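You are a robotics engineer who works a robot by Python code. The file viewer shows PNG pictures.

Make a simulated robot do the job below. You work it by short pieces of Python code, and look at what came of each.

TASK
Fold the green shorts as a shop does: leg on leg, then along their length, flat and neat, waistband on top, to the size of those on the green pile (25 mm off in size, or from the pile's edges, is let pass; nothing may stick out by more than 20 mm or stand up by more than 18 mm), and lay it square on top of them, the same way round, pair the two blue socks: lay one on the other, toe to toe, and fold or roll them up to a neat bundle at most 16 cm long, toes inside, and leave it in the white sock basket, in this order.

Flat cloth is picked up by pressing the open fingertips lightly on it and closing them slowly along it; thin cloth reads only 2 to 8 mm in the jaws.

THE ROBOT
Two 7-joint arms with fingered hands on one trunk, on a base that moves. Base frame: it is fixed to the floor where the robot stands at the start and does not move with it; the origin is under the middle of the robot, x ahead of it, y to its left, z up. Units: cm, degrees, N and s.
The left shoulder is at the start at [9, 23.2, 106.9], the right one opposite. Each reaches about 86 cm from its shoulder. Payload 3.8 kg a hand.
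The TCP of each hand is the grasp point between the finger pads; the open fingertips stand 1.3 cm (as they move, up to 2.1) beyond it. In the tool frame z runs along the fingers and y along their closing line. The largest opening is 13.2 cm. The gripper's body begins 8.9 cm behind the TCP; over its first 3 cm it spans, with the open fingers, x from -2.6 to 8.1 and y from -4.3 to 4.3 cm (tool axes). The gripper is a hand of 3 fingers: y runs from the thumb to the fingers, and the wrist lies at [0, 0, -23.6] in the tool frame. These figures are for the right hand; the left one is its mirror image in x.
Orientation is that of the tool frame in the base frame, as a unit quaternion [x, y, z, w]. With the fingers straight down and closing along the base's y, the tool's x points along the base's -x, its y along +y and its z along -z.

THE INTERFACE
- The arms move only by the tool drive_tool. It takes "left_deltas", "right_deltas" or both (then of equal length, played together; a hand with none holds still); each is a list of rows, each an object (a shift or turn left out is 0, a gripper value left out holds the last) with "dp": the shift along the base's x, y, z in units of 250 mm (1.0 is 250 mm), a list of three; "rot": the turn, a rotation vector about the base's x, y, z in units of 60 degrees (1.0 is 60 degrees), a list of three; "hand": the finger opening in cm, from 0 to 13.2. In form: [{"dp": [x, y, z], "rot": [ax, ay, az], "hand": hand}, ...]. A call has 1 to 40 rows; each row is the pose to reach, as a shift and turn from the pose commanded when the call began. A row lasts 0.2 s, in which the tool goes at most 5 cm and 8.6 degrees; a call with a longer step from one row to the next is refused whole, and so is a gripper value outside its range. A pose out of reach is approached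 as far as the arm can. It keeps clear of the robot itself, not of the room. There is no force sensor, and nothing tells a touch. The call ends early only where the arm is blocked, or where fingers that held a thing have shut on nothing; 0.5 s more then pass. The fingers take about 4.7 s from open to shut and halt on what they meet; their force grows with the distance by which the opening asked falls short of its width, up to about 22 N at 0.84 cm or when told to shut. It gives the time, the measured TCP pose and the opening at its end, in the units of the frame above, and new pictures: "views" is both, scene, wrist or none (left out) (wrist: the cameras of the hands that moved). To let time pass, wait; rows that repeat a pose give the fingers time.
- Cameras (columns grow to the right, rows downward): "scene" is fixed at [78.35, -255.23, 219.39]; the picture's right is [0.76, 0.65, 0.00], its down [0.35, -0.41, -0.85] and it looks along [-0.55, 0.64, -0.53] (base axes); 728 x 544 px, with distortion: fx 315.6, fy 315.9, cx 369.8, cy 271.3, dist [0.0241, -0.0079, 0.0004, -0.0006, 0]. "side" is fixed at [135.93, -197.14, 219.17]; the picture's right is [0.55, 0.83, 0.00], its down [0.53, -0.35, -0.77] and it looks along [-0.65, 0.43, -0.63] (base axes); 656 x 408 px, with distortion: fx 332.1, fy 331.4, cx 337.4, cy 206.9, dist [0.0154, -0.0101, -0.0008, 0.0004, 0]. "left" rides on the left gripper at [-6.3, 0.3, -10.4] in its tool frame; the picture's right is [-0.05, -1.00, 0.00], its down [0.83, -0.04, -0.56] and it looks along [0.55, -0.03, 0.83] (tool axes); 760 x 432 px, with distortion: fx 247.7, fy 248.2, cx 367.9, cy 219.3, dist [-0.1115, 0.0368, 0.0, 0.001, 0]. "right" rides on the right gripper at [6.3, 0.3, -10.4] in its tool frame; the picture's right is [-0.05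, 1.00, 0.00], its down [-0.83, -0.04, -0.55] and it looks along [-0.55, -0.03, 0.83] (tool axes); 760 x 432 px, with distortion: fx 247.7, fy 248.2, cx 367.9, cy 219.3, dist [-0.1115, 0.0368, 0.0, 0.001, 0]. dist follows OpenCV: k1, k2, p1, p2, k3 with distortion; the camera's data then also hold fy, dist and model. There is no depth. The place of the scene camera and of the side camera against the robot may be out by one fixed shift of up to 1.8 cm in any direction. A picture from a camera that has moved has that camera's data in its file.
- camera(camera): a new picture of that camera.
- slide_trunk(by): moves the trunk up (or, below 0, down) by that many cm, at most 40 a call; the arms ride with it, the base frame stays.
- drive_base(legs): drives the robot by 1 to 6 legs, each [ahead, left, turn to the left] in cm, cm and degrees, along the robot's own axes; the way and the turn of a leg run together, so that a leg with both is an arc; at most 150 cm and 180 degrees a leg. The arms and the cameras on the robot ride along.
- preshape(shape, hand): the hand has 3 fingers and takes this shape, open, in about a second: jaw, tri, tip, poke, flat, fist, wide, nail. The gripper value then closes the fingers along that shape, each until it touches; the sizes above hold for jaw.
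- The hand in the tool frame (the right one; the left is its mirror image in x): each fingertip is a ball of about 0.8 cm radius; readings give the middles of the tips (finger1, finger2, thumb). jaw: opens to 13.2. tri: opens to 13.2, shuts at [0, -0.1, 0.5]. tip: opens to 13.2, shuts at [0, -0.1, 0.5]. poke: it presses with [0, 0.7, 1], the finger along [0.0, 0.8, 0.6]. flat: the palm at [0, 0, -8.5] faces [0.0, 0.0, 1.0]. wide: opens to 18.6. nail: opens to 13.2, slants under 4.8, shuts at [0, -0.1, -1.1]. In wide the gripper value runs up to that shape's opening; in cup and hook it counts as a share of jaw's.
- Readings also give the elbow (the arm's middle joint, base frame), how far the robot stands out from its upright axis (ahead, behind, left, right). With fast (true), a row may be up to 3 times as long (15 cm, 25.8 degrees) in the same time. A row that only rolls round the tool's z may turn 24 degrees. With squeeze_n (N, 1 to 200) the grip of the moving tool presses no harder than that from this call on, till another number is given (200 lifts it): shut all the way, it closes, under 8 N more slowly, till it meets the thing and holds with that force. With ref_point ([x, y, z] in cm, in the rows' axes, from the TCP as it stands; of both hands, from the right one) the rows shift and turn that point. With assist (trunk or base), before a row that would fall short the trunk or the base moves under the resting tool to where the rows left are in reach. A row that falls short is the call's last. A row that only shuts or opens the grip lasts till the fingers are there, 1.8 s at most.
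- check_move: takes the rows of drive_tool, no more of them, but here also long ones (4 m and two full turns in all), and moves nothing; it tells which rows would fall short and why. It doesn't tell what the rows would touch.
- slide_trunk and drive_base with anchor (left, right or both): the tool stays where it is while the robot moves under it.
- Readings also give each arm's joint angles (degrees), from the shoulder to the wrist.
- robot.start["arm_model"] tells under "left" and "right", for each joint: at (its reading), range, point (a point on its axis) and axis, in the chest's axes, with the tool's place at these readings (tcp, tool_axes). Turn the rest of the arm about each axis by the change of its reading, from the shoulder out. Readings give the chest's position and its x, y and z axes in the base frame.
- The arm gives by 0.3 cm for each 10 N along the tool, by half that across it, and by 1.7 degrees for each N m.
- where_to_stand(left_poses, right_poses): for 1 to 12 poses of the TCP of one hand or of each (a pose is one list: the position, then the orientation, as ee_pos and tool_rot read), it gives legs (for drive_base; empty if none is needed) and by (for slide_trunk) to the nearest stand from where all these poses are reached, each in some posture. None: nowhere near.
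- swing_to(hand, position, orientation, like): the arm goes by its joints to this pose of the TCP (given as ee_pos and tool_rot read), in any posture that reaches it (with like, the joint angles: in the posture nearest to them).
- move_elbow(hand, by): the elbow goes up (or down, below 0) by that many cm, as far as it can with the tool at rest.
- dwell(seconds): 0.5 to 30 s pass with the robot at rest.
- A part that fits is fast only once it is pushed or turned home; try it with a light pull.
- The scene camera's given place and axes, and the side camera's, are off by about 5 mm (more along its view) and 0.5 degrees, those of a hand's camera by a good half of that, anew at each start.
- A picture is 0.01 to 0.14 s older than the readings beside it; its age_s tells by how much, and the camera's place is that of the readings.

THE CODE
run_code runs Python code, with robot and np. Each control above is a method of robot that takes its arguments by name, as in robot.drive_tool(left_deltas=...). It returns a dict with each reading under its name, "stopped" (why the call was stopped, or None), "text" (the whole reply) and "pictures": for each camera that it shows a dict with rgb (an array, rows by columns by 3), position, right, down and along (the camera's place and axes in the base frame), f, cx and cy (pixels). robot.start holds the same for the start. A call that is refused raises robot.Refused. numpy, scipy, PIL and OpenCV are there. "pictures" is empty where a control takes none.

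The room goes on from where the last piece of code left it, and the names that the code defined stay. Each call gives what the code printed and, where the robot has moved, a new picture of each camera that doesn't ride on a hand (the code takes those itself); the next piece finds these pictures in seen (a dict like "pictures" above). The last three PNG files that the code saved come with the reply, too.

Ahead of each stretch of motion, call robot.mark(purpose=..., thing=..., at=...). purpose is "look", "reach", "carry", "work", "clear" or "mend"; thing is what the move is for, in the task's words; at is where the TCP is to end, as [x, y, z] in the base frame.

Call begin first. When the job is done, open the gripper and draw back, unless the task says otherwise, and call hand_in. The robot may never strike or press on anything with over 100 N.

Request:
begin()

```text
The code runs in /workdir/runs/start0.
time_s: 0.0
left_ee_pos: [31.42, 31.01, 105.47]
left_tool_rot: [-0.003, 1.0, 0.0, 0.002]
left_gripper_width: 13.19
left_shape: jaw
left_fingertips: [[-1.21, 7.47, 0.49], [1.2, 7.4, 0.47], [0.09, -7.52, 0.42]]
left_joint angles: [150.7, 107.8, -79.2, 128.3, -50.6, 110.2, -30.5]
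left_elbow: [15.4, 53.31, 117.0]
right_ee_pos: [37.27, 1.86, 104.77]
right_tool_rot: [0.002, 1.0, -0.001, -0.001]
right_gripper_width: 13.19
right_shape: jaw
right_fingertips: [[1.27, 7.39, 0.49], [-1.18, 7.41, 0.5], [-0.02, -7.51, 0.42]]
right_joint angles: [144.5, 44.3, -70.8, 102.3, 121.5, -98.0, 4.3]
right_elbow: [36.92, -27.5, 122.81]
trunk travel left (down, up): [-35.3, 12.9]
robot x, y, heading: [-0.08, 0.45, 0.1]
stands out: [45.0, 28.0, 60.0, 33.0]
chest position: [4.61, 0.0, 105.21]
chest axes: [[0.8761, 0.0, -0.4821], [0.0, 1.0, 0.0], [0.4821, 0.0, 0.8761]]
at 0 s; pictures: scene, side
```

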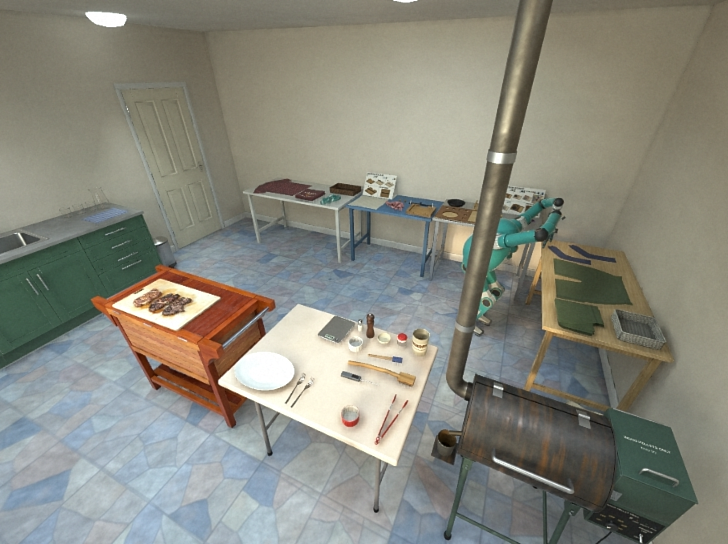

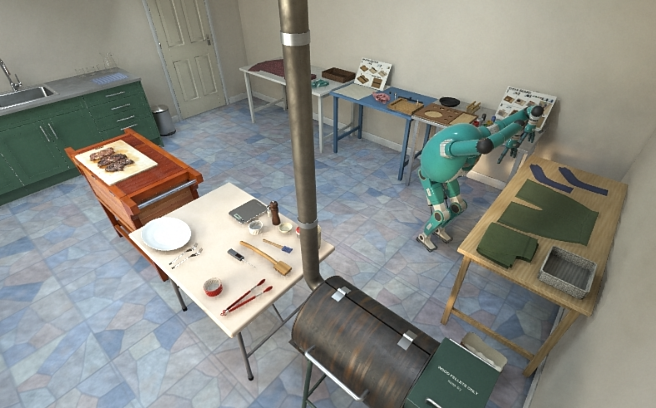

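```python
from PIL import Image
import cv2, json
print(robot.start.keys())
print(robot.start['text'])
print(robot.start['arm_model'])
P={}
for c in ['scene','side','left','right']:
    r=robot.camera(camera=c)
    P[c]=r['pictures'][c]
    print(c,{k:v for k,v in P[c].items() if k!='rgb'})
Image.fromarray(P['side']['rgb'][130:330,440:656]).resize((1296,1200),Image.BICUBIC).save('side.png')
Image.fromarray(P['left']['rgb']).resize((1520,864),Image.BICUBIC).save('left.png')
Image.fromarray(P['right']['rgb']).resize((1520,864),Image.BICUBIC).save('right.png')
```

```text
dict_keys(['stopped', 'text', 'time_s', 'left_ee_pos', 'left_tool_rot', 'left_gripper_width', 'left_shape', 'left_fingertips', 'left_joint angles', 'left_elbow', 'right_ee_pos', 'right_tool_rot', 'right_gripper_width', 'right_shape', 'right_fingertips', 'right_joint angles', 'right_elbow', 'trunk travel left (down, up)', 'robot x, y, heading', 'stands out', 'chest position', 'chest axes', 'pictures', 'arm_model'])
time_s: 0.0
left_ee_pos: [31.42, 31.01, 105.47]
left_tool_rot: [-0.003, 1.0, 0.0, 0.002]
left_gripper_width: 13.19
left_shape: jaw
left_fingertips: [[-1.21, 7.47, 0.49], [1.2, 7.4, 0.47], [0.09, -7.52, 0.42]]
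left_joint angles: [150.7, 107.8, -79.2, 128.3, -50.6, 110.2, -30.5]
left_elbow: [15.4, 53.31, 117.0]
right_ee_pos: [37.27, 1.86, 104.77]
right_tool_rot: [0.002, 1.0, -0.001, -0.001]
right_gripper_width: 13.19
right_shape: jaw
right_fingertips: [[1.27, 7.39, 0.49], [-1.18, 7.41, 0.5], [-0.02, -7.51, 0.42]]
right_joint angles: [144.5, 44.3, -70.8, 102.3, 121.5, -98.0, 4.3]
right_elbow: [36.92, -27.5, 122.81]
trunk travel left (down, up): [-35.3, 12.9]
robot x, y, heading: [-0.08, 0.45, 0.1]
stands out: [45.0, 28.0, 60.0, 33.0]
chest position: [4.61, 0.0, 105.21]
chest axes: [[0.8761, 0.0, -0.4821], [0.0, 1.0, 0.0], [0.4821, 0.0, 0.8761]]
{'left': {'at': [150.67, 107.84, -79.24, 128.32, -50.6, 110.2, -30.48], 'range': [[-66.0, 170.0], [-23.0, 147.0], [-147.0, 147.0], [2.0, 144.0], [-164.0, 164.0], [-115.0, 115.0], [-172.0, 172.0]], 'point': [[2.0, 17.39, 0.0], [3.0, 23.16, 3.65], [2.95, 32.43, 6.41], [3.76, 53.26, 15.56], [6.74, 47.32, 22.99], [11.87, 31.02, 33.83], [14.54, 31.02, 29.02]], 'axis': [[0.0, -0.9553, -0.2955], [-0.8718, -0.1448, 0.4679], [0.0056, -0.9582, -0.286], [0.9479, 0.0962, -0.3036], [-0.2533, 0.8055, -0.5358], [0.7509, 0.5129, 0.4161], [-0.485, 0.0005, 0.8745]], 'slides': [False, False, False, False, False, False, False], 'tcp': [23.33, 31.01, 13.16], 'tool_axes': [[-0.8745, -0.0067, -0.485], [-0.0056, 1.0, -0.0036], [0.485, -0.0005, -0.8745]]}, 'right': {'at': [144.47, 44.27, -70.78, 102.32, 121.53, -97.95, 4.33], 'range': [[-66.0, 170.0], [-23.0, 147.0], [-147.0, 147.0], [2.0, 144.0], [-164.0, 164.0], [-115.0, 115.0], [-172.0, 172.0]], 'point': [[2.0, -17.39, 0.0], [3.19, -23.2, 3.53], [8.19, -25.33, 11.53], [19.81, -27.47, 30.98], [20.08, -18.09, 34.36], [17.49, 1.91, 36.1], [20.13, 1.9, 31.28]], 'axis': [[0.0, -0.9553, 0.2955], [0.8138, -0.1717, -0.5551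], [0.5174, -0.2208, 0.8268], [-0.8556, -0.1539, 0.4943], [-0.128, 0.9881, 0.0859], [0.875, 0.0717, 0.4788], [0.4802, -0.0016, -0.8772]], 'slides': [False, False, False, False, False, False, False], 'tcp': [28.84, 1.87, 15.37], 'tool_axes': [[-0.8772, 0.0038, -0.4802], [0.004, 1.0, 0.0004], [0.4802, -0.0016, -0.8772]]}}
scene {'position': array([  78.35, -255.23,  219.39]), 'right': array([0.7601, 0.6498, 0.    ]), 'down': array([ 0.3462, -0.405 , -0.8462]), 'along': array([-0.5499,  0.6432, -0.5328]), 'f': 315.6, 'cx': 369.8, 'cy': 271.3, 'fy': 315.9, 'dist': array([ 0.0241, -0.0079,  0.0004, -0.0006,  0.    ]), 'model': 'radial', 'age_s': 0.071}
side {'position': array([ 135.93, -197.14,  219.17]), 'right': array([0.553 , 0.8332, 0.    ]), 'down': array([ 0.5269, -0.3497, -0.7746]), 'along': array([-0.6454,  0.4284, -0.6324]), 'f': 332.1, 'cx': 337.4, 'cy': 206.9, 'fy': 331.4, 'dist': array([ 0.0154, -0.0101, -0.0008,  0.0004,  0.    ]), 'model': 'radial', 'age_s': 0.093}
left {'position': array([ 37.66,  31.37, 116.04]), 'right': array([ 0.0585, -0.9983,  0.0017]), 'down': array([-0.8324, -0.0479,  0.5521]), 'along': array([-0.551 , -0.0336, -0.8338]), 'f': 247.7, 'cx': 367.9, 'cy': 219.3, 'fy': 248.2, 'dist': array([-0.1115,  0.0368,  0.    ,  0.001 ,  0.    ]), 'model': 'radial', 'age_s': 0.081}
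right {'position': array([ 31.03,   2.28, 115.06]), 'right': array([ 0.0555,  0.9985, -0.0023]), 'down': array([ 0.8313, -0.045 ,  0.5541]), 'along': array([ 0.553 , -0.0327, -0.8325]), 'f': 247.7, 'cx': 367.9, 'cy': 219.3, 'fy': 248.2, 'dist': array([-0.1115,  0.0368,  0.    ,  0.001 ,  0.    ]), 'model': 'radial', 'age_s': 0.066}
at 0 s; pictures: side.png, left.png, right.png
```

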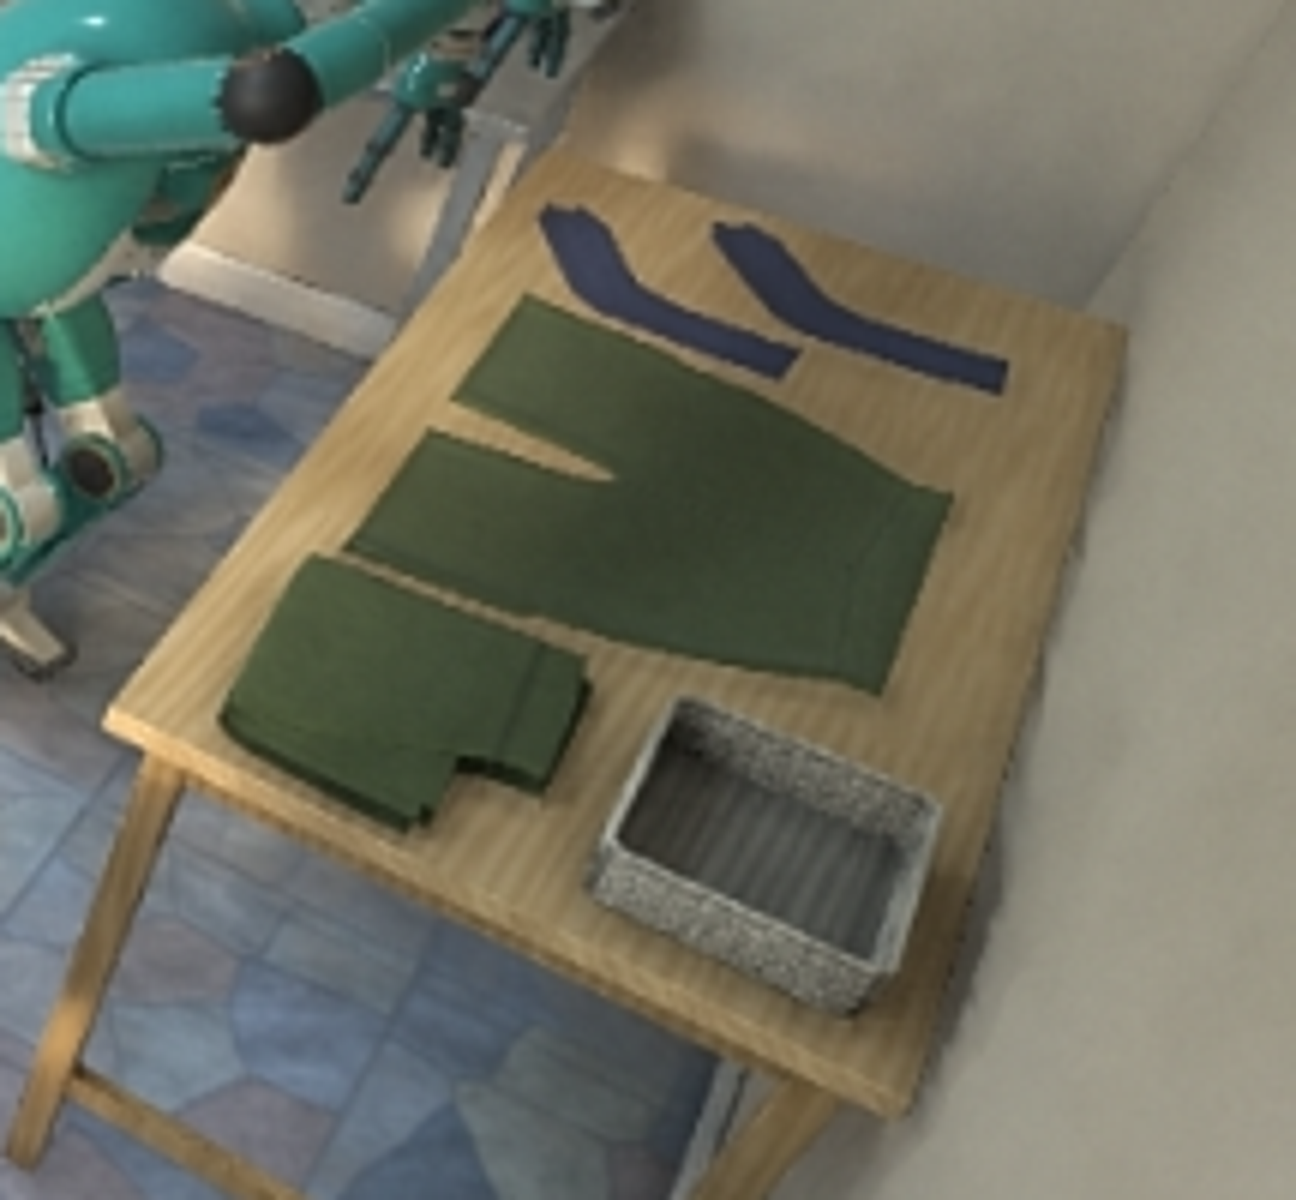

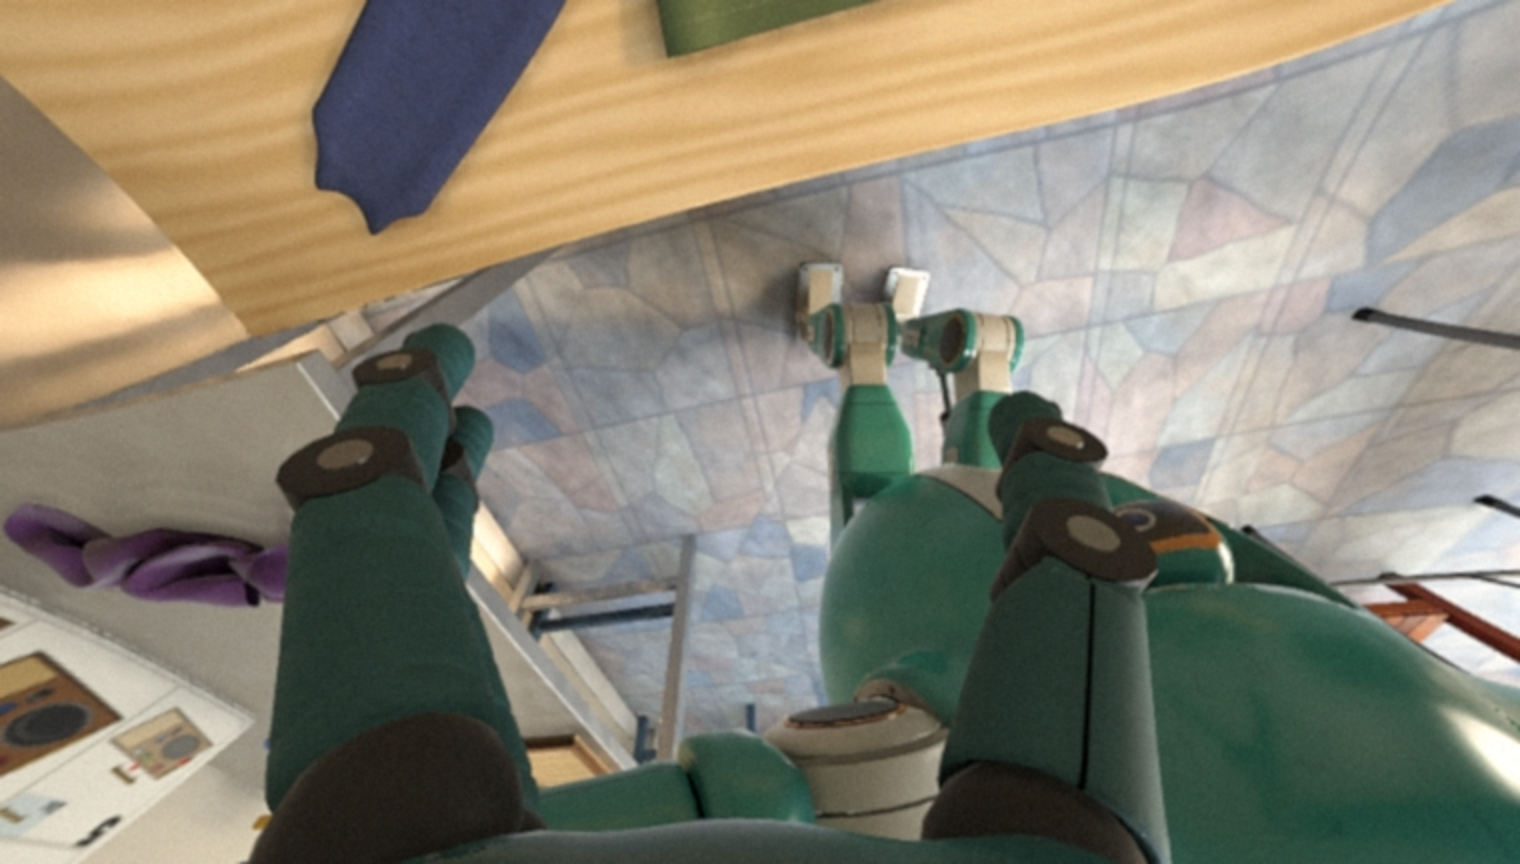

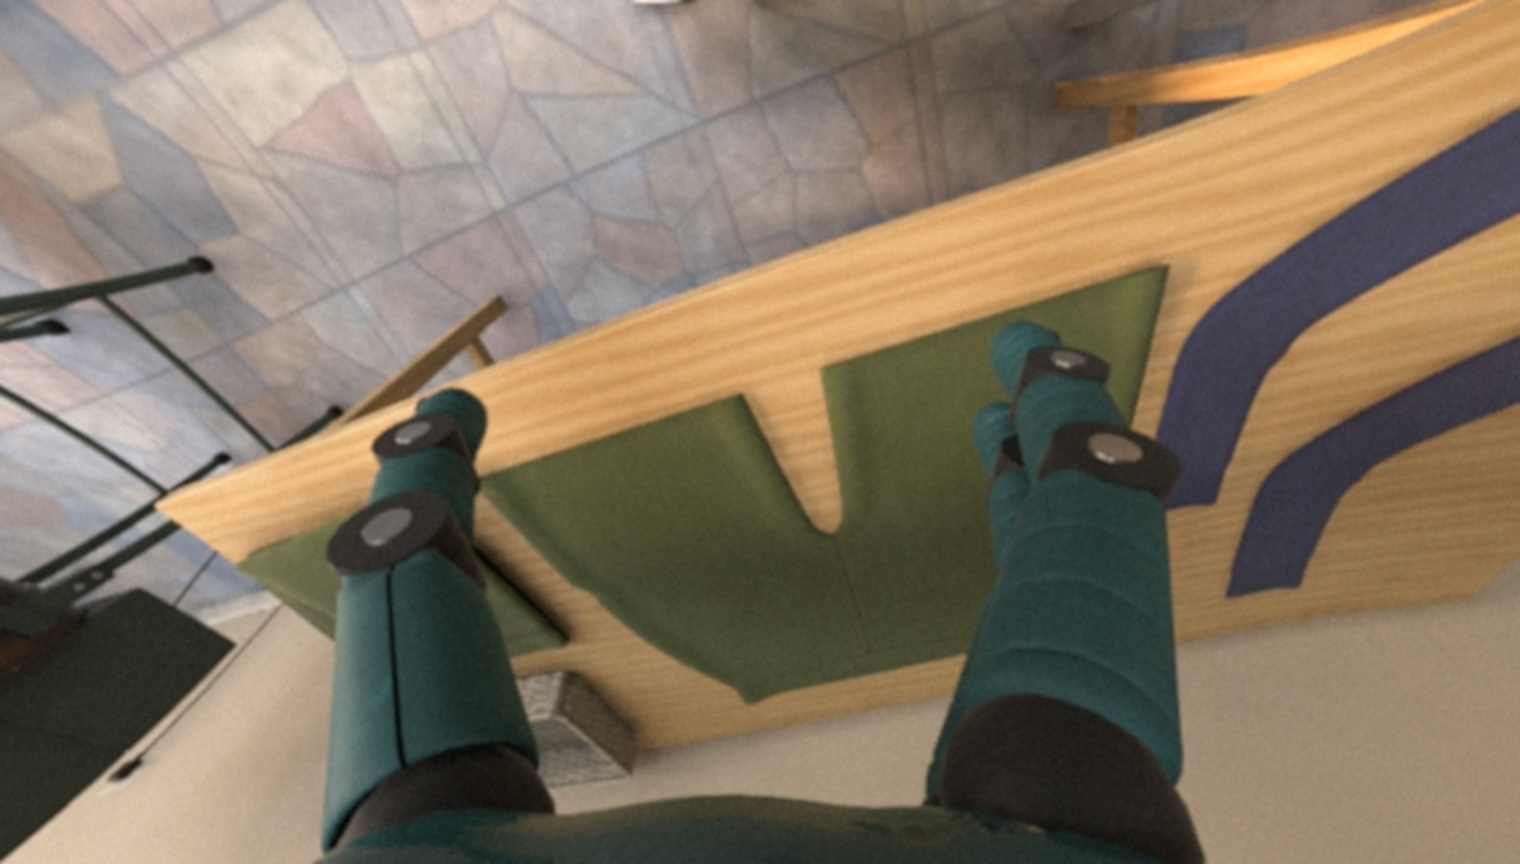

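```python
def K(p): return np.array([[p['f'],0,p['cx']],[0,p.get('fy',p['f']),p['cy']],[0,0,1.]])
def Rc(p): return np.array([p['right'],p['down'],p['along']],float)
def ray(p,u,v):
    n=cv2.undistortPointsIter(np.array([[[u,v]]],float),K(p),np.array(p['dist'],float),None,None,(cv2.TERM_CRITERIA_COUNT|cv2.TERM_CRITERIA_EPS,100,1e-9))[0,0]
    d=Rc(p).T@np.array([n[0],n[1],1]); return np.array(p['position'],float),d/np.linalg.norm(d)
def onz(p,u,v,z):
    o,d=ray(p,u,v); return o+d*(z-o[2])/d[2]
def proj(p,X):
    X=np.asarray(X,float).reshape(-1,3)
    c=(X-p['position'])@Rc(p).T
    x=c[:,0]/c[:,2];y=c[:,1]/c[:,2]
    k1,k2,p1,p2,k3=p['dist'];r2=x*x+y*y
    s=1+k1*r2+k2*r2**2+k3*r2**3
    xd=x*s+2*p1*x*y+p2*(r2+2*x*x);yd=y*s+p1*(r2+2*y*y)+2*p2*x*y
    uv=np.stack([p['f']*xd+p['cx'],p.get('fy',p['f'])*yd+p['cy']],1)
    uv[(c[:,2]<=0)|(r2>5)]=-1e4
    return uv
def tri(obs):
    A=np.zeros((3,3));b=np.zeros(3);rs=[]
    for p,u,v in obs:
        o,d=ray(p,u,v);M=np.eye(3)-np.outer(d,d);A+=M;b+=M@o;rs.append((o,M))
    X=np.linalg.solve(A,b)
    return X,[round(float(np.linalg.norm(M@(X-o))),2) for o,M in rs]
def sd(u,v): return (440+(u+.5)/6-.5,130+(v+.5)/6-.5)
def h2(u,v): return ((u+.5)/2-.5,(v+.5)/2-.5)
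for name,obs in {
 'legL out':[(P['side'],*sd(526,294)),(P['left'],*h2(668,57)),(P['right'],*h2(1168,265))],
 'legL out LR':[(P['left'],*h2(668,57)),(P['right'],*h2(1168,265))],
 'legL in':[(P['side'],*sd(451,400)),(P['right'],*h2(822,369))],
 'legR in':[(P['side'],*sd(430,428)),(P['right'],*h2(742,394))],
 'legR out':[(P['side'],*sd(343,550)),(P['right'],*h2(480,480))],
 'crotch':[(P['side'],*sd(614,476)),(P['right'],*h2(832,534))],
 'waistR':[(P['side'],*sd(881,696)),(P['right'],*h2(752,703))],
 'table corner R':[(P['side'],*sd(104,714)),(P['right'],*h2(157,503))],
 'table corner L':[(P['side'],*sd(555,148)),(P['left'],*h2(248,336))],
}.items(): print(name,tri(obs))
Image.fromarray(P['scene']['rgb'][220:380,520:690]).resize((1190,1120),Image.BICUBIC).save('scene.png')
```

```text
legL out (array([41.62651422, 36.06980182, 77.0901966 ]), [0.38, 0.28, 0.19])
legL out LR (array([41.49719106, 35.98466014, 76.93234673]), [0.13, 0.13])
legL in (array([49.80396082,  8.61823145, 77.19506463]), [0.34, 0.34])
legR in (array([51.75407498,  1.7324317 , 77.33868687]), [0.32, 0.32])
legR out (array([ 59.63433498, -24.82701473,  77.61719071]), [0.25, 0.25])
crotch (array([68.57256705, 10.34468712, 77.71454004]), [0.27, 0.27])
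waistR (array([102.28885022,   0.46170088,  77.68753177]), [0.09, 0.09])
table corner R (array([ 61.5425799 , -64.15967918,  77.10278553]), [0.3, 0.3])
table corner L (array([20.12708555, 77.06776958, 74.65462254]), [0.88, 0.88])
at 0 s; pictures: scene.png
```

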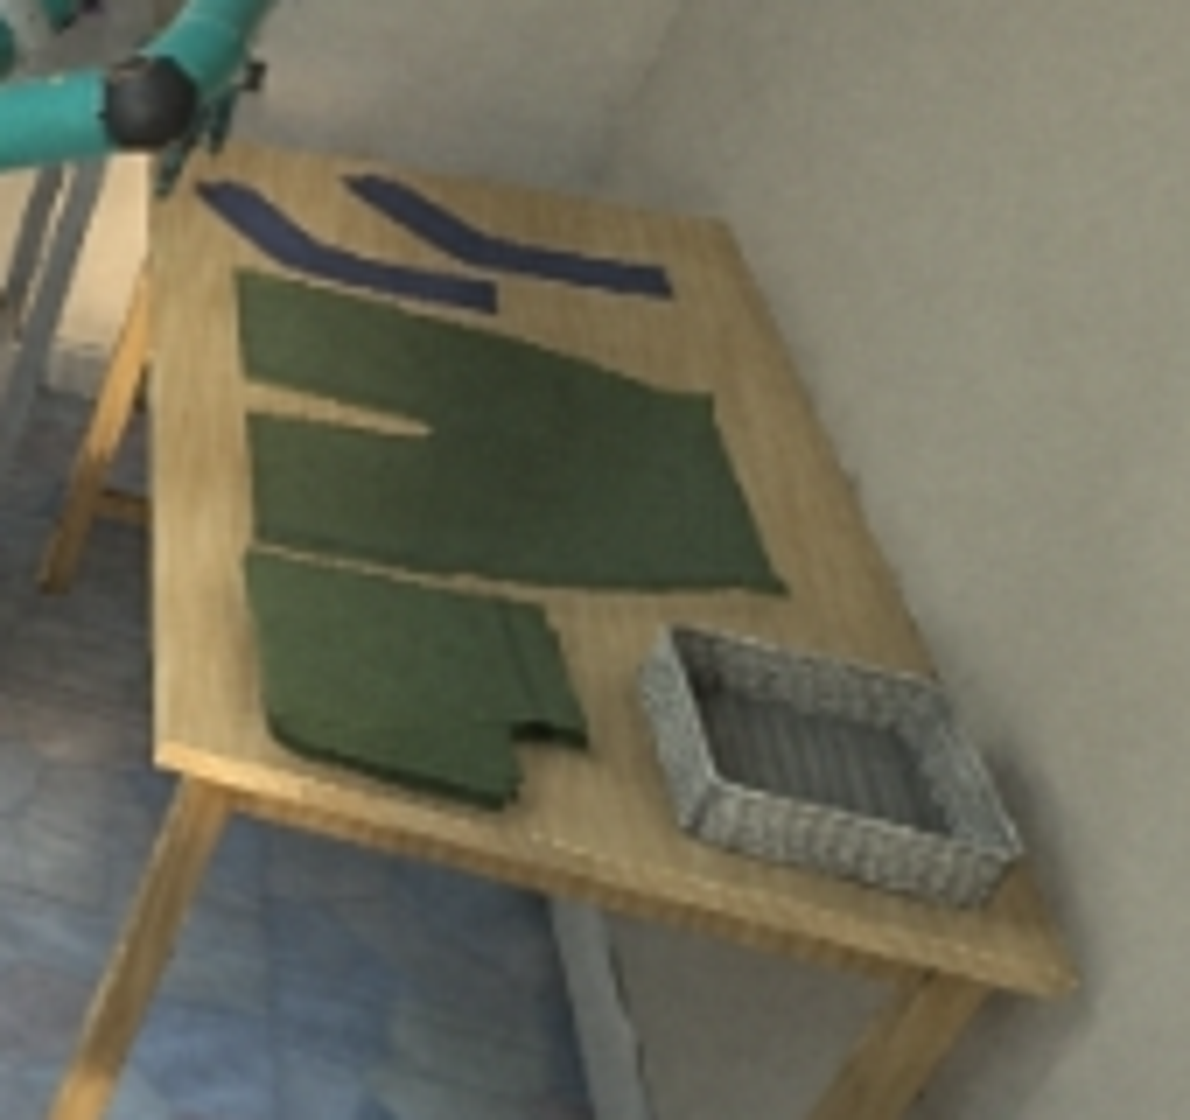

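```python
TH=np.radians(16.3)
U=np.array([np.cos(TH),np.sin(TH),0]);V=np.array([-np.sin(TH),np.cos(TH),0]);Z=np.array([0,0,1.])
def T2B(u,v,z): return U*u+V*v+Z*z
def B2T(X): X=np.asarray(X,float); return np.array([X@U,X@V,X[2]])
def ortho(p,z,ur=(35,125),vr=(-85,75),s=8,grid=True,step=10):
    # picture: up = +u, left = +v
    us=np.arange(ur[1],ur[0],-1/s);vs=np.arange(vr[1],vr[0],-1/s)
    vv,uu=np.meshgrid(vs,us)
    X=uu[...,None]*U+vv[...,None]*V+z*Z
    uv=proj(p,X.reshape(-1,3)).reshape(uu.shape+(2,)).astype(np.float32)
    im=cv2.remap(np.ascontiguousarray(p['rgb']),uv[...,0],uv[...,1],cv2.INTER_CUBIC)
    if grid:
        ov=im.copy()
        for u in range(int(np.ceil(ur[0]/step)*step),int(ur[1])+1,step):
            y=int(round((ur[1]-u)*s));cv2.line(ov,(0,y),(im.shape[1],y),(255,255,255),1)
        for v in range(int(np.ceil(vr[0]/step)*step),int(vr[1])+1,step):
            x=int(round((vr[1]-v)*s));cv2.line(ov,(x,0),(x,im.shape[0]),(255,255,255),1)
        im=cv2.addWeighted(im,.7,ov,.3,0)
        for u in range(int(np.ceil(ur[0]/step)*step),int(ur[1])+1,step):
            y=int(round((ur[1]-u)*s));cv2.putText(im,str(u),(2,y-2),0,.45,(255,255,0),1)
        for v in range(int(np.ceil(vr[0]/step)*step),int(vr[1])+1,step):
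            x=int(round((vr[1]-v)*s));cv2.putText(im,str(v),(x+2,12),0,.45,(255,255,0),1)
    return im
def save(im,n): Image.fromarray(im).save(n)
save(ortho(P['side'],77,s=9),'o_side.png');save(ortho(P['scene'],77,s=9),'o_scene.png');save(ortho(P['right'],77,s=9),'o_right.png')
```

```text
at 0 s; pictures: o_side.png, o_scene.png, o_right.png
```

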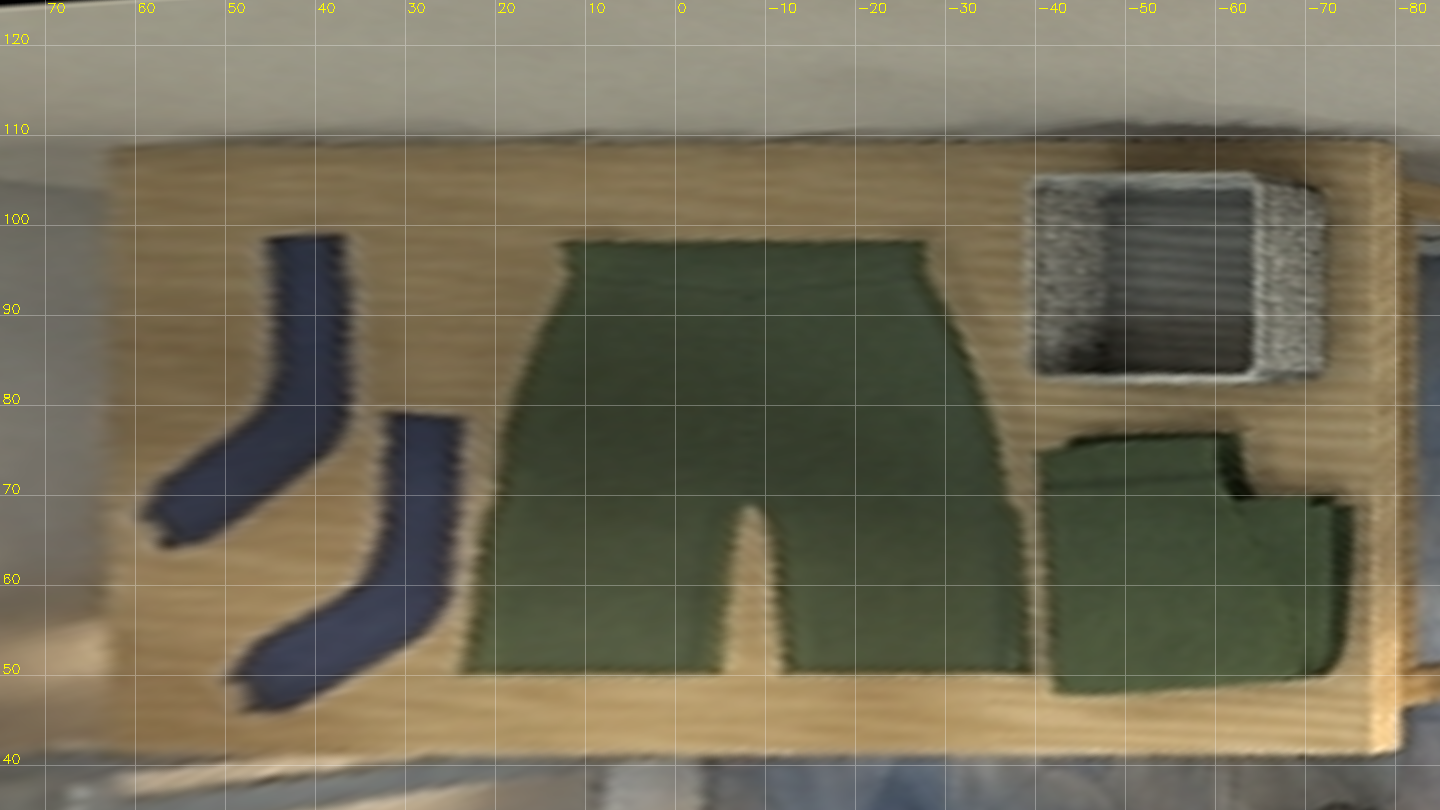

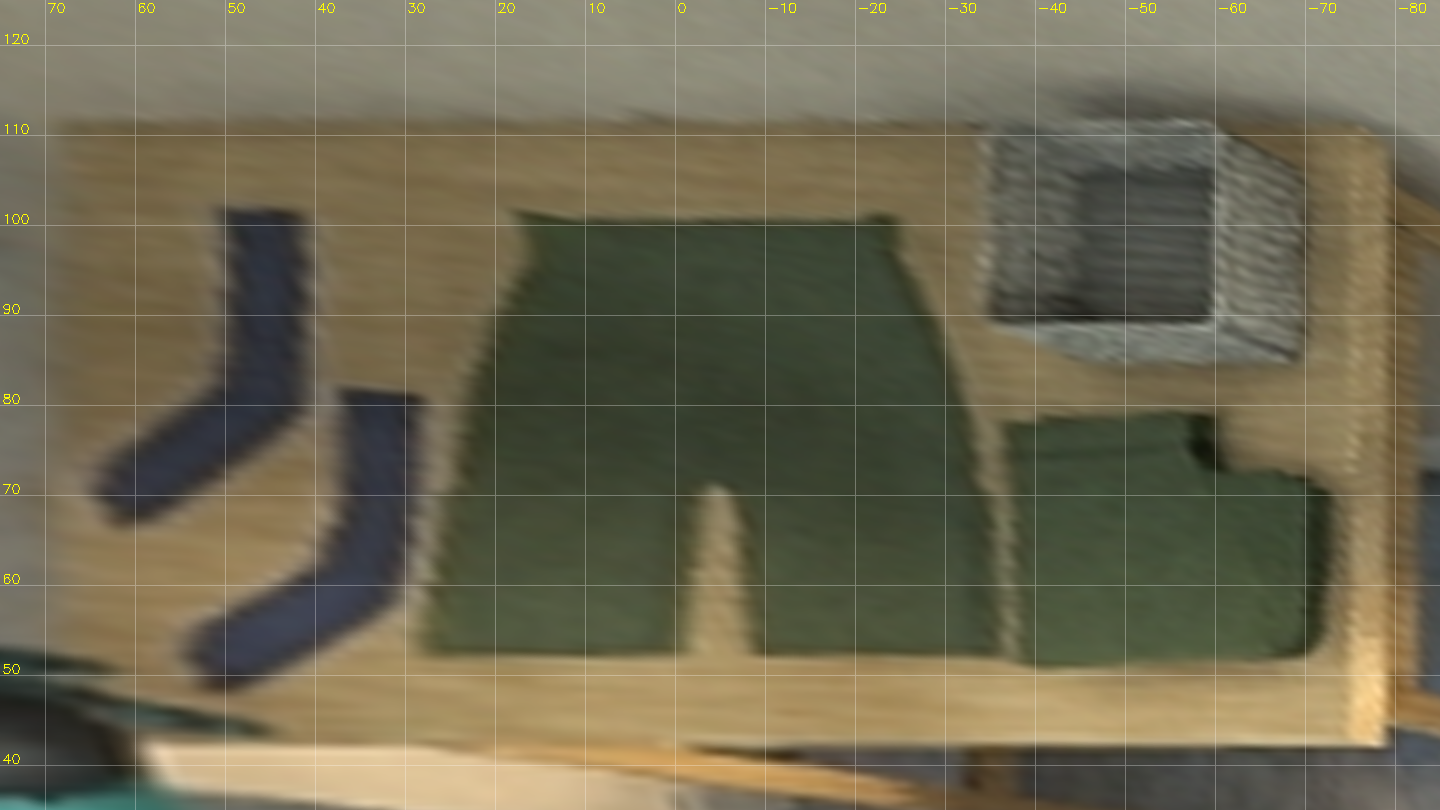

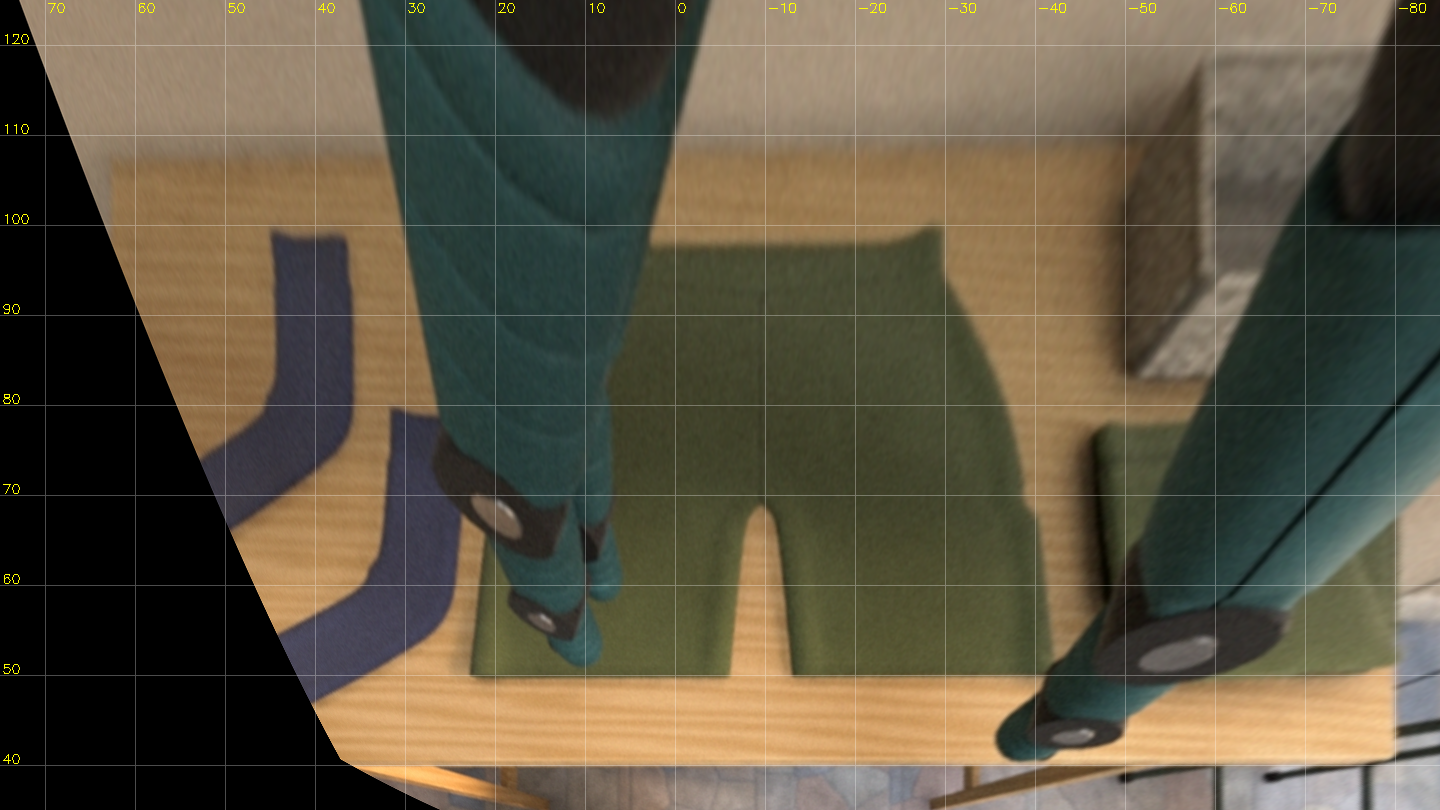

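```python
from scipy.spatial.transform import Rotation as Ro
S=robot.start
R0=Ro.from_quat([0,1,0,0])
def tool(yaw=0,lean_u=0,lean_v=0):
    # yaw about z against the table frame; lean_u: fingers point toward +u ; lean_v: fingers point toward +v
    return Ro.from_rotvec(U*np.radians(lean_v))*Ro.from_rotvec(-V*np.radians(lean_u))*Ro.from_euler('z',TH+np.radians(yaw))*R0
def rowsof(p0,r0,poses):
    out=[]
    for q in poses:
        d={'dp':((np.array(q[0])-p0)/25).tolist(),'rot':(np.degrees((q[1]*r0.inv()).as_rotvec())/60).tolist()}
        if len(q)>2 and q[2] is not None: d['hand']=float(q[2])
        out.append(d)
    return out
def virt(stand,S,p,r):
    # pose in room -> the same pose against the robot, as it stands now
    bu,bv,h=stand; b=T2B(bu,bv,0); H=Ro.from_euler('z',TH+np.radians(h))
    x,y,hh=S['robot x, y, heading']; H0=Ro.from_euler('z',np.radians(hh))
    return np.array([x,y,0])+H0.apply(H.inv().apply(p-b)), H0*H.inv()*r
def test(stand,L,Rr,S=S):
    kw={}
    if L: kw['left_deltas']=rowsof(np.array(S['left_ee_pos']),Ro.from_quat(S['left_tool_rot']),[virt(stand,S,*q[:2]) for q in L])
    if Rr: kw['right_deltas']=rowsof(np.array(S['right_ee_pos']),Ro.from_quat(S['right_tool_rot']),[virt(stand,S,*q[:2]) for q in Rr])
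    try: return robot.check_move(**kw)
    except robot.Refused as e: return {'text':'REFUSED '+str(e)}
def arc(a,b,h,n,z=79):
    return [T2B(a[0]+(b[0]-a[0])*(1-np.cos(t))/2,a[1]+(b[1]-a[1])*(1-np.cos(t))/2,z+h*np.sin(t)) for t in np.linspace(0,np.pi,n)]
L=[(p,tool(0)) for p in arc((53,22),(53,-40),22,7)]
Rr=[(p,tool(0)) for p in arc((95,11),(95,-27),15,7)]
r=test((20,-25,35),L,Rr);print(r)
print(robot.where_to_stand(left_poses=[list(q[0])+list(q[1].as_quat()) for q in L],right_poses=[list(q[0])+list(q[1].as_quat()) for q in Rr])['text'])
Image.fromarray(P['side']['rgb'][90:270,390:570]).resize((1080,1080),Image.BICUBIC).save('side.png')
Image.fromarray(P['scene']['rgb'][180:350,440:610]).resize((1020,1020),Image.BICUBIC).save('scene.png')
```

```text
{'stopped': None, 'text': 'left hand would fall short: row 6, 7 (row 6: the arm would meet the other arm; short by 5.5 cm and 0.0 degrees; the last pose is in reach with the trunk moved by 5.0 cm; with assist the robot looks for a place from which the rows are in reach)\nright hand would fall short: row 1, 2, 3, 4, 7 (row 1: the arm is stretched; short by 14.7 cm and 9.0 degrees; another posture of the arm reaches the last pose; with assist the robot looks for a place from which the rows are in reach)\nleft fingertips at the last pose, as now bent (base frame): [[23.6, -25.3, 78.5], [21.6, -24.0, 78.5], [14.1, -36.9, 78.6]]\nright fingertips at the last pose, as now bent (base frame): [[63.5, -37.3, 78.5], [65.5, -38.7, 78.5], [56.0, -50.2, 78.6]]', 'left hand would fall short': 'row 6, 7 (row 6: the arm would meet the other arm; short by 5.5 cm and 0.0 degrees; the last pose is in reach with the trunk moved by 5.0 cm; with assist the robot looks for a place from which the rows are in reach)', 'right hand would fall short':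 'row 1, 2, 3, 4, 7 (row 1: the arm is stretched; short by 14.7 cm and 9.0 degrees; another posture of the arm reaches the last pose; with assist the robot looks for a place from which the rows are in reach)', 'left fingertips at the last pose, as now bent (base frame)': [[23.6, -25.3, 78.5], [21.6, -24.0, 78.5], [14.1, -36.9, 78.6]], 'right fingertips at the last pose, as now bent (base frame)': [[63.5, -37.3, 78.5], [65.5, -38.7, 78.5], [56.0, -50.2, 78.6]], 'pictures': {}}
legs: None
by: None
at 0 s; pictures: scene, side, side.png, scene.png
```

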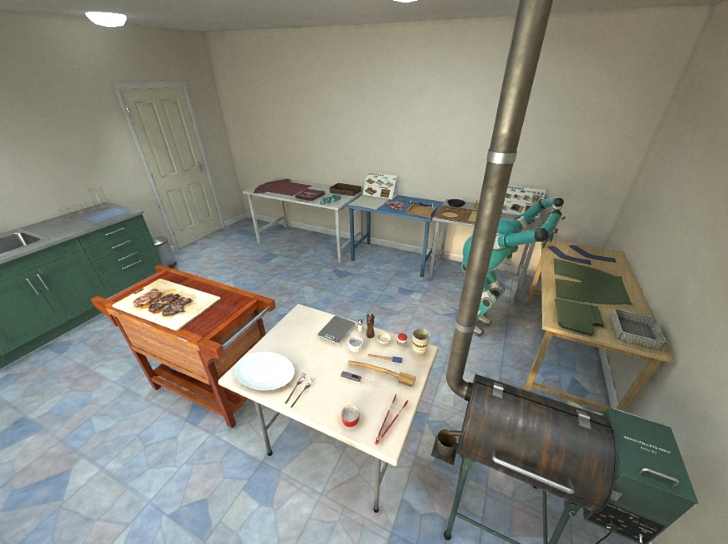

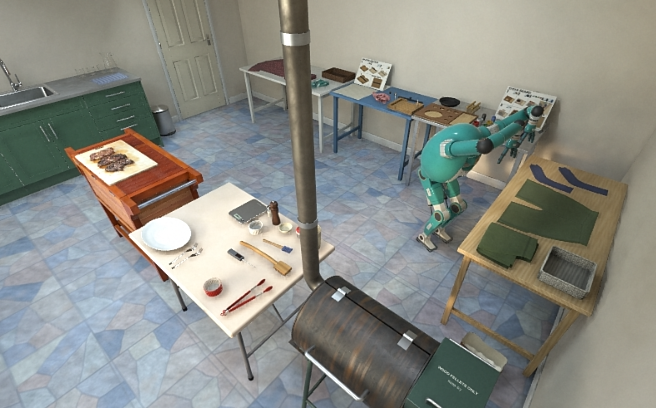

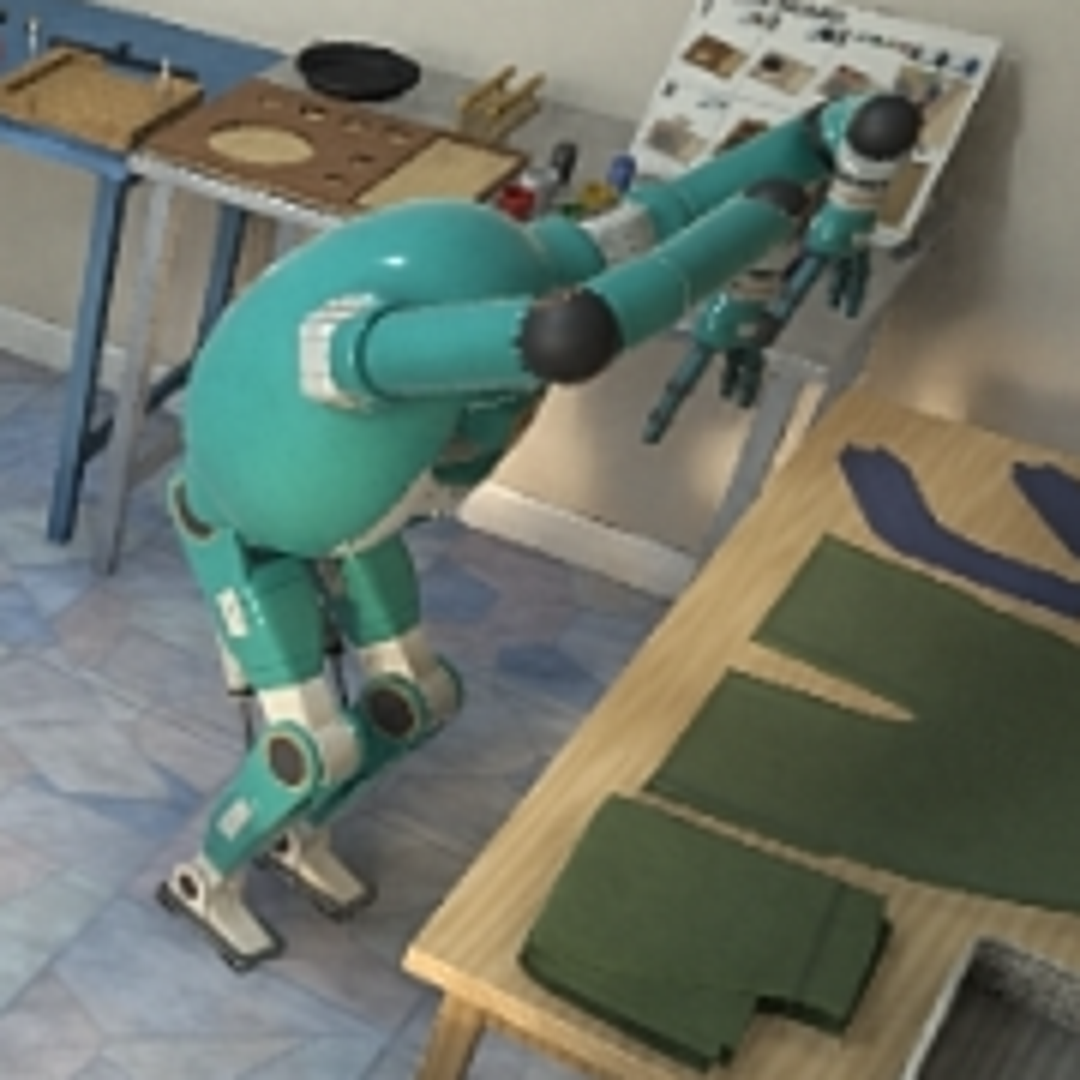

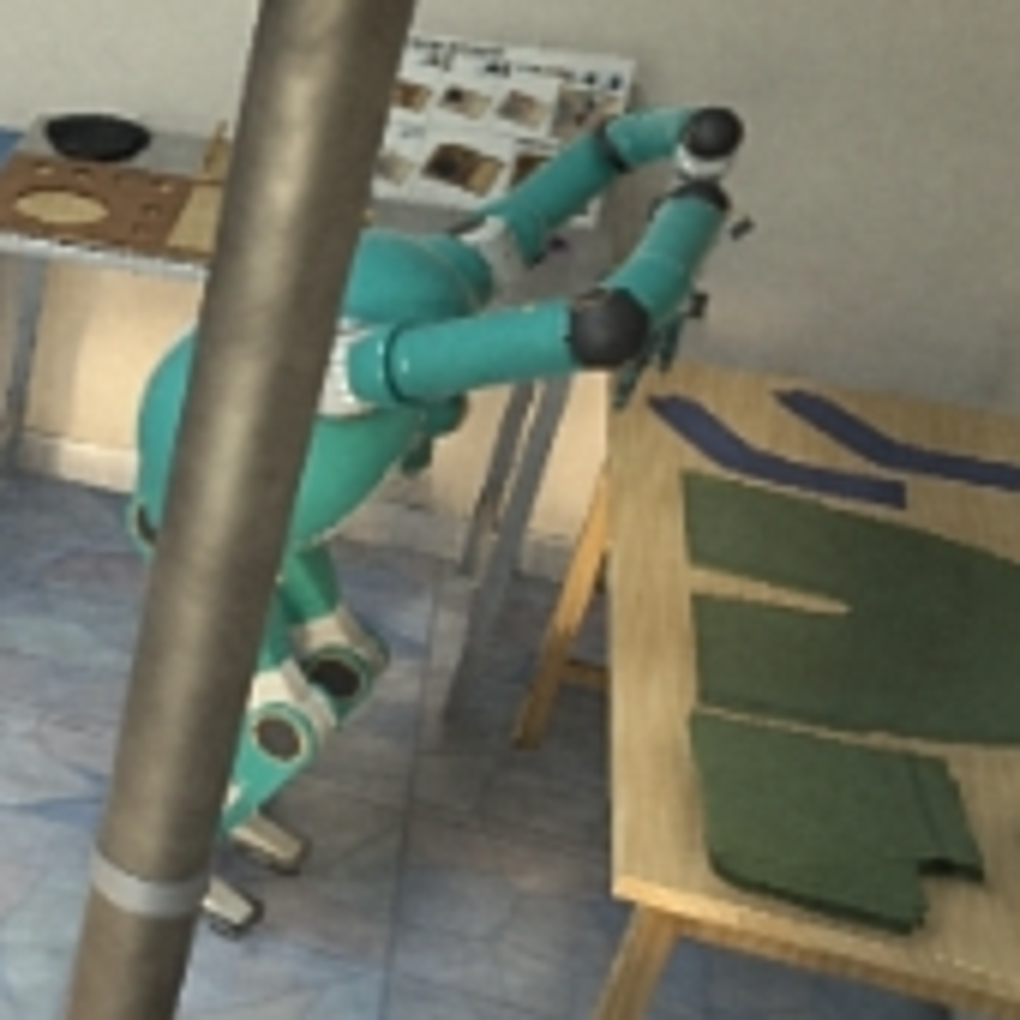

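```python
def ony(p,u,v,y):
    o,d=ray(p,u,v); return o+d*(y-o[1])/d[1]
f1=lambda u,v:(390+(u+.5)/6-.5,90+(v+.5)/6-.5)
f2=lambda u,v:(440+(u+.5)/6-.5,180+(v+.5)/6-.5)
for uv in [(490,470),(530,420),(440,500),(380,535),(460,690),(370,900),(540,270)]:
    print('side',uv,ony(P['side'],*f1(*uv),0).round(1),ony(P['side'],*f1(*uv),8).round(1))
for uv in [(465,410),(420,470),(370,495),(385,660),(490,290)]:
    print('scene',uv,ony(P['scene'],*f2(*uv),0).round(1),ony(P['scene'],*f2(*uv),8).round(1))
for uv in [(1215,535),(1170,510),(1000,490),(930,475),(1400,640),(1250,590)]:
    print('left',uv,ony(P['left'],*h2(*uv),0).round(1),ony(P['left'],*h2(*uv),-5).round(1))
# neighbouring table
for uv in [(305,350),(690,535),(540,600)]:
    print(uv,B2T(onz(P['left'],*h2(*uv),75)).round(1))
AM=S['arm_model']
def fk(h,q):
    m=AM[h];Rm=np.eye(3);t=np.zeros(3);pts=[];axs=[]
    for i in range(7):
        a=np.array(m['axis'][i]);a=a/np.linalg.norm(a);p=np.array(m['point'][i])
        pts.append(Rm@p+t);axs.append(Rm@a)
        Ri=Ro.from_rotvec(a*np.radians(q[i]-m['at'][i])).as_matrix()
        t=Rm@(p-Ri@p)+t;Rm=Rm@Ri
    return Rm@np.array(m['tcp'])+t,Rm@np.array(m['tool_axes']).T,np.array(pts),np.array(axs)
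Cx=np.array(S['chest axes']).T;Cp=np.array(S['chest position'])
for h in ['left','right']:
    p,Rm,pts,_=fk(h,S[h+'_joint angles']);print(h,(Cx@p+Cp).round(1),(Cx@Rm).round(2),(pts@Cx.T+Cp).round(1))
for dz in [0]:
  for x in [60,65,70,75,80,85]:
    r=robot.where_to_stand(right_poses=[[x,-23,79,0,1,0,0]]);print(x,r['text'].replace('\n','; '))
```

```text
side (490, 470) [17.   0.  86.4] [12.2  8.  81. ]
side (530, 420) [20.2  0.  95. ] [15.5  8.  90. ]
side (440, 500) [11.6 -0.  79. ] [ 6.5  8.  73.3]
side (380, 535) [ 4.5 -0.  69.6] [-0.8  8.  63.5]
side (460, 690) [22.1  0.  55. ] [17.5  8.  48.4]
side (370, 900) [18.5  0.  13.4] [13.8  8.   5. ]
side (540, 270) [ 15.8   0.  112.7] [ 10.9   8.  108.4]
scene (465, 410) [20.2  0.  96.3] [18.4  8.  92.4]
scene (420, 470) [16.6  0.  85.4] [14.7  8.  81.3]
scene (370, 495) [10.9  0.  79.2] [ 8.8  8.  74.8]
scene (385, 660) [18.9  0.  53.5] [17.   8.  48.3]
scene (490, 290) [ 19.1   0.  113.9] [ 17.3   8.  110.6]
left (1215, 535) [18.5  0.  95.4] [15.5 -5.  92.1]
left (1170, 510) [17.7  0.  92.1] [14.5 -5.  88.3]
left (1000, 490) [ 5.2  0.  74.6] [ 0. -5. 68.]
left (930, 475) [-4.9  0.  58.7] [-11.7  -5.   49.6]
left (1400, 640) [ 20.1   0.  103.5] [ 17.3  -5.  101.5]
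left (1250, 590) [17.4  0.  98.7] [14.1 -5.  95.9]
(305, 350) [37.5 63.2 75. ]
(690, 535) [ 6.8 33.7 75. ]
(540, 600) [-0.4 56.3 75. ]
left [ 31.4  31.  105.5] [[-1.   -0.01  0.  ]
 [-0.01  1.   -0.  ]
 [-0.   -0.   -1.  ]] [[  6.4  17.4 104.2]
 [  9.   23.2 107. ]
 [ 10.3  32.4 109.4]
 [ 15.4  53.3 117. ]
 [ 21.6  47.3 122.1]
 [ 31.3  31.  129.2]
 [ 31.3  31.  123.7]]
right [ 37.3   1.8 104.8] [[-1.  0. -0.]
 [ 0.  1. -0.]
 [ 0. -0. -1.]] [[  6.4 -17.4 104.2]
 [  9.1 -23.2 106.8]
 [ 17.3 -25.3 111.4]
 [ 36.9 -27.5 122.8]
 [ 38.8 -18.1 125.7]
 [ 37.3   1.9 128.4]
 [ 37.3   1.9 122.9]]
60 legs: []; by: -10.0
65 legs: [[7.5, 0.0, 0.0]]; by: 0.0
70 legs: [[15.0, 0.0, 0.0]]; by: 0.0
75 legs: [[15.0, 0.0, 0.0]]; by: -10.0
80 legs: [[22.5, 0.0, 0.0]]; by: 0.0
85 legs: [[30.0, 0.0, 0.0]]; by: 0.0
at 0 s; pictures: scene, side
```

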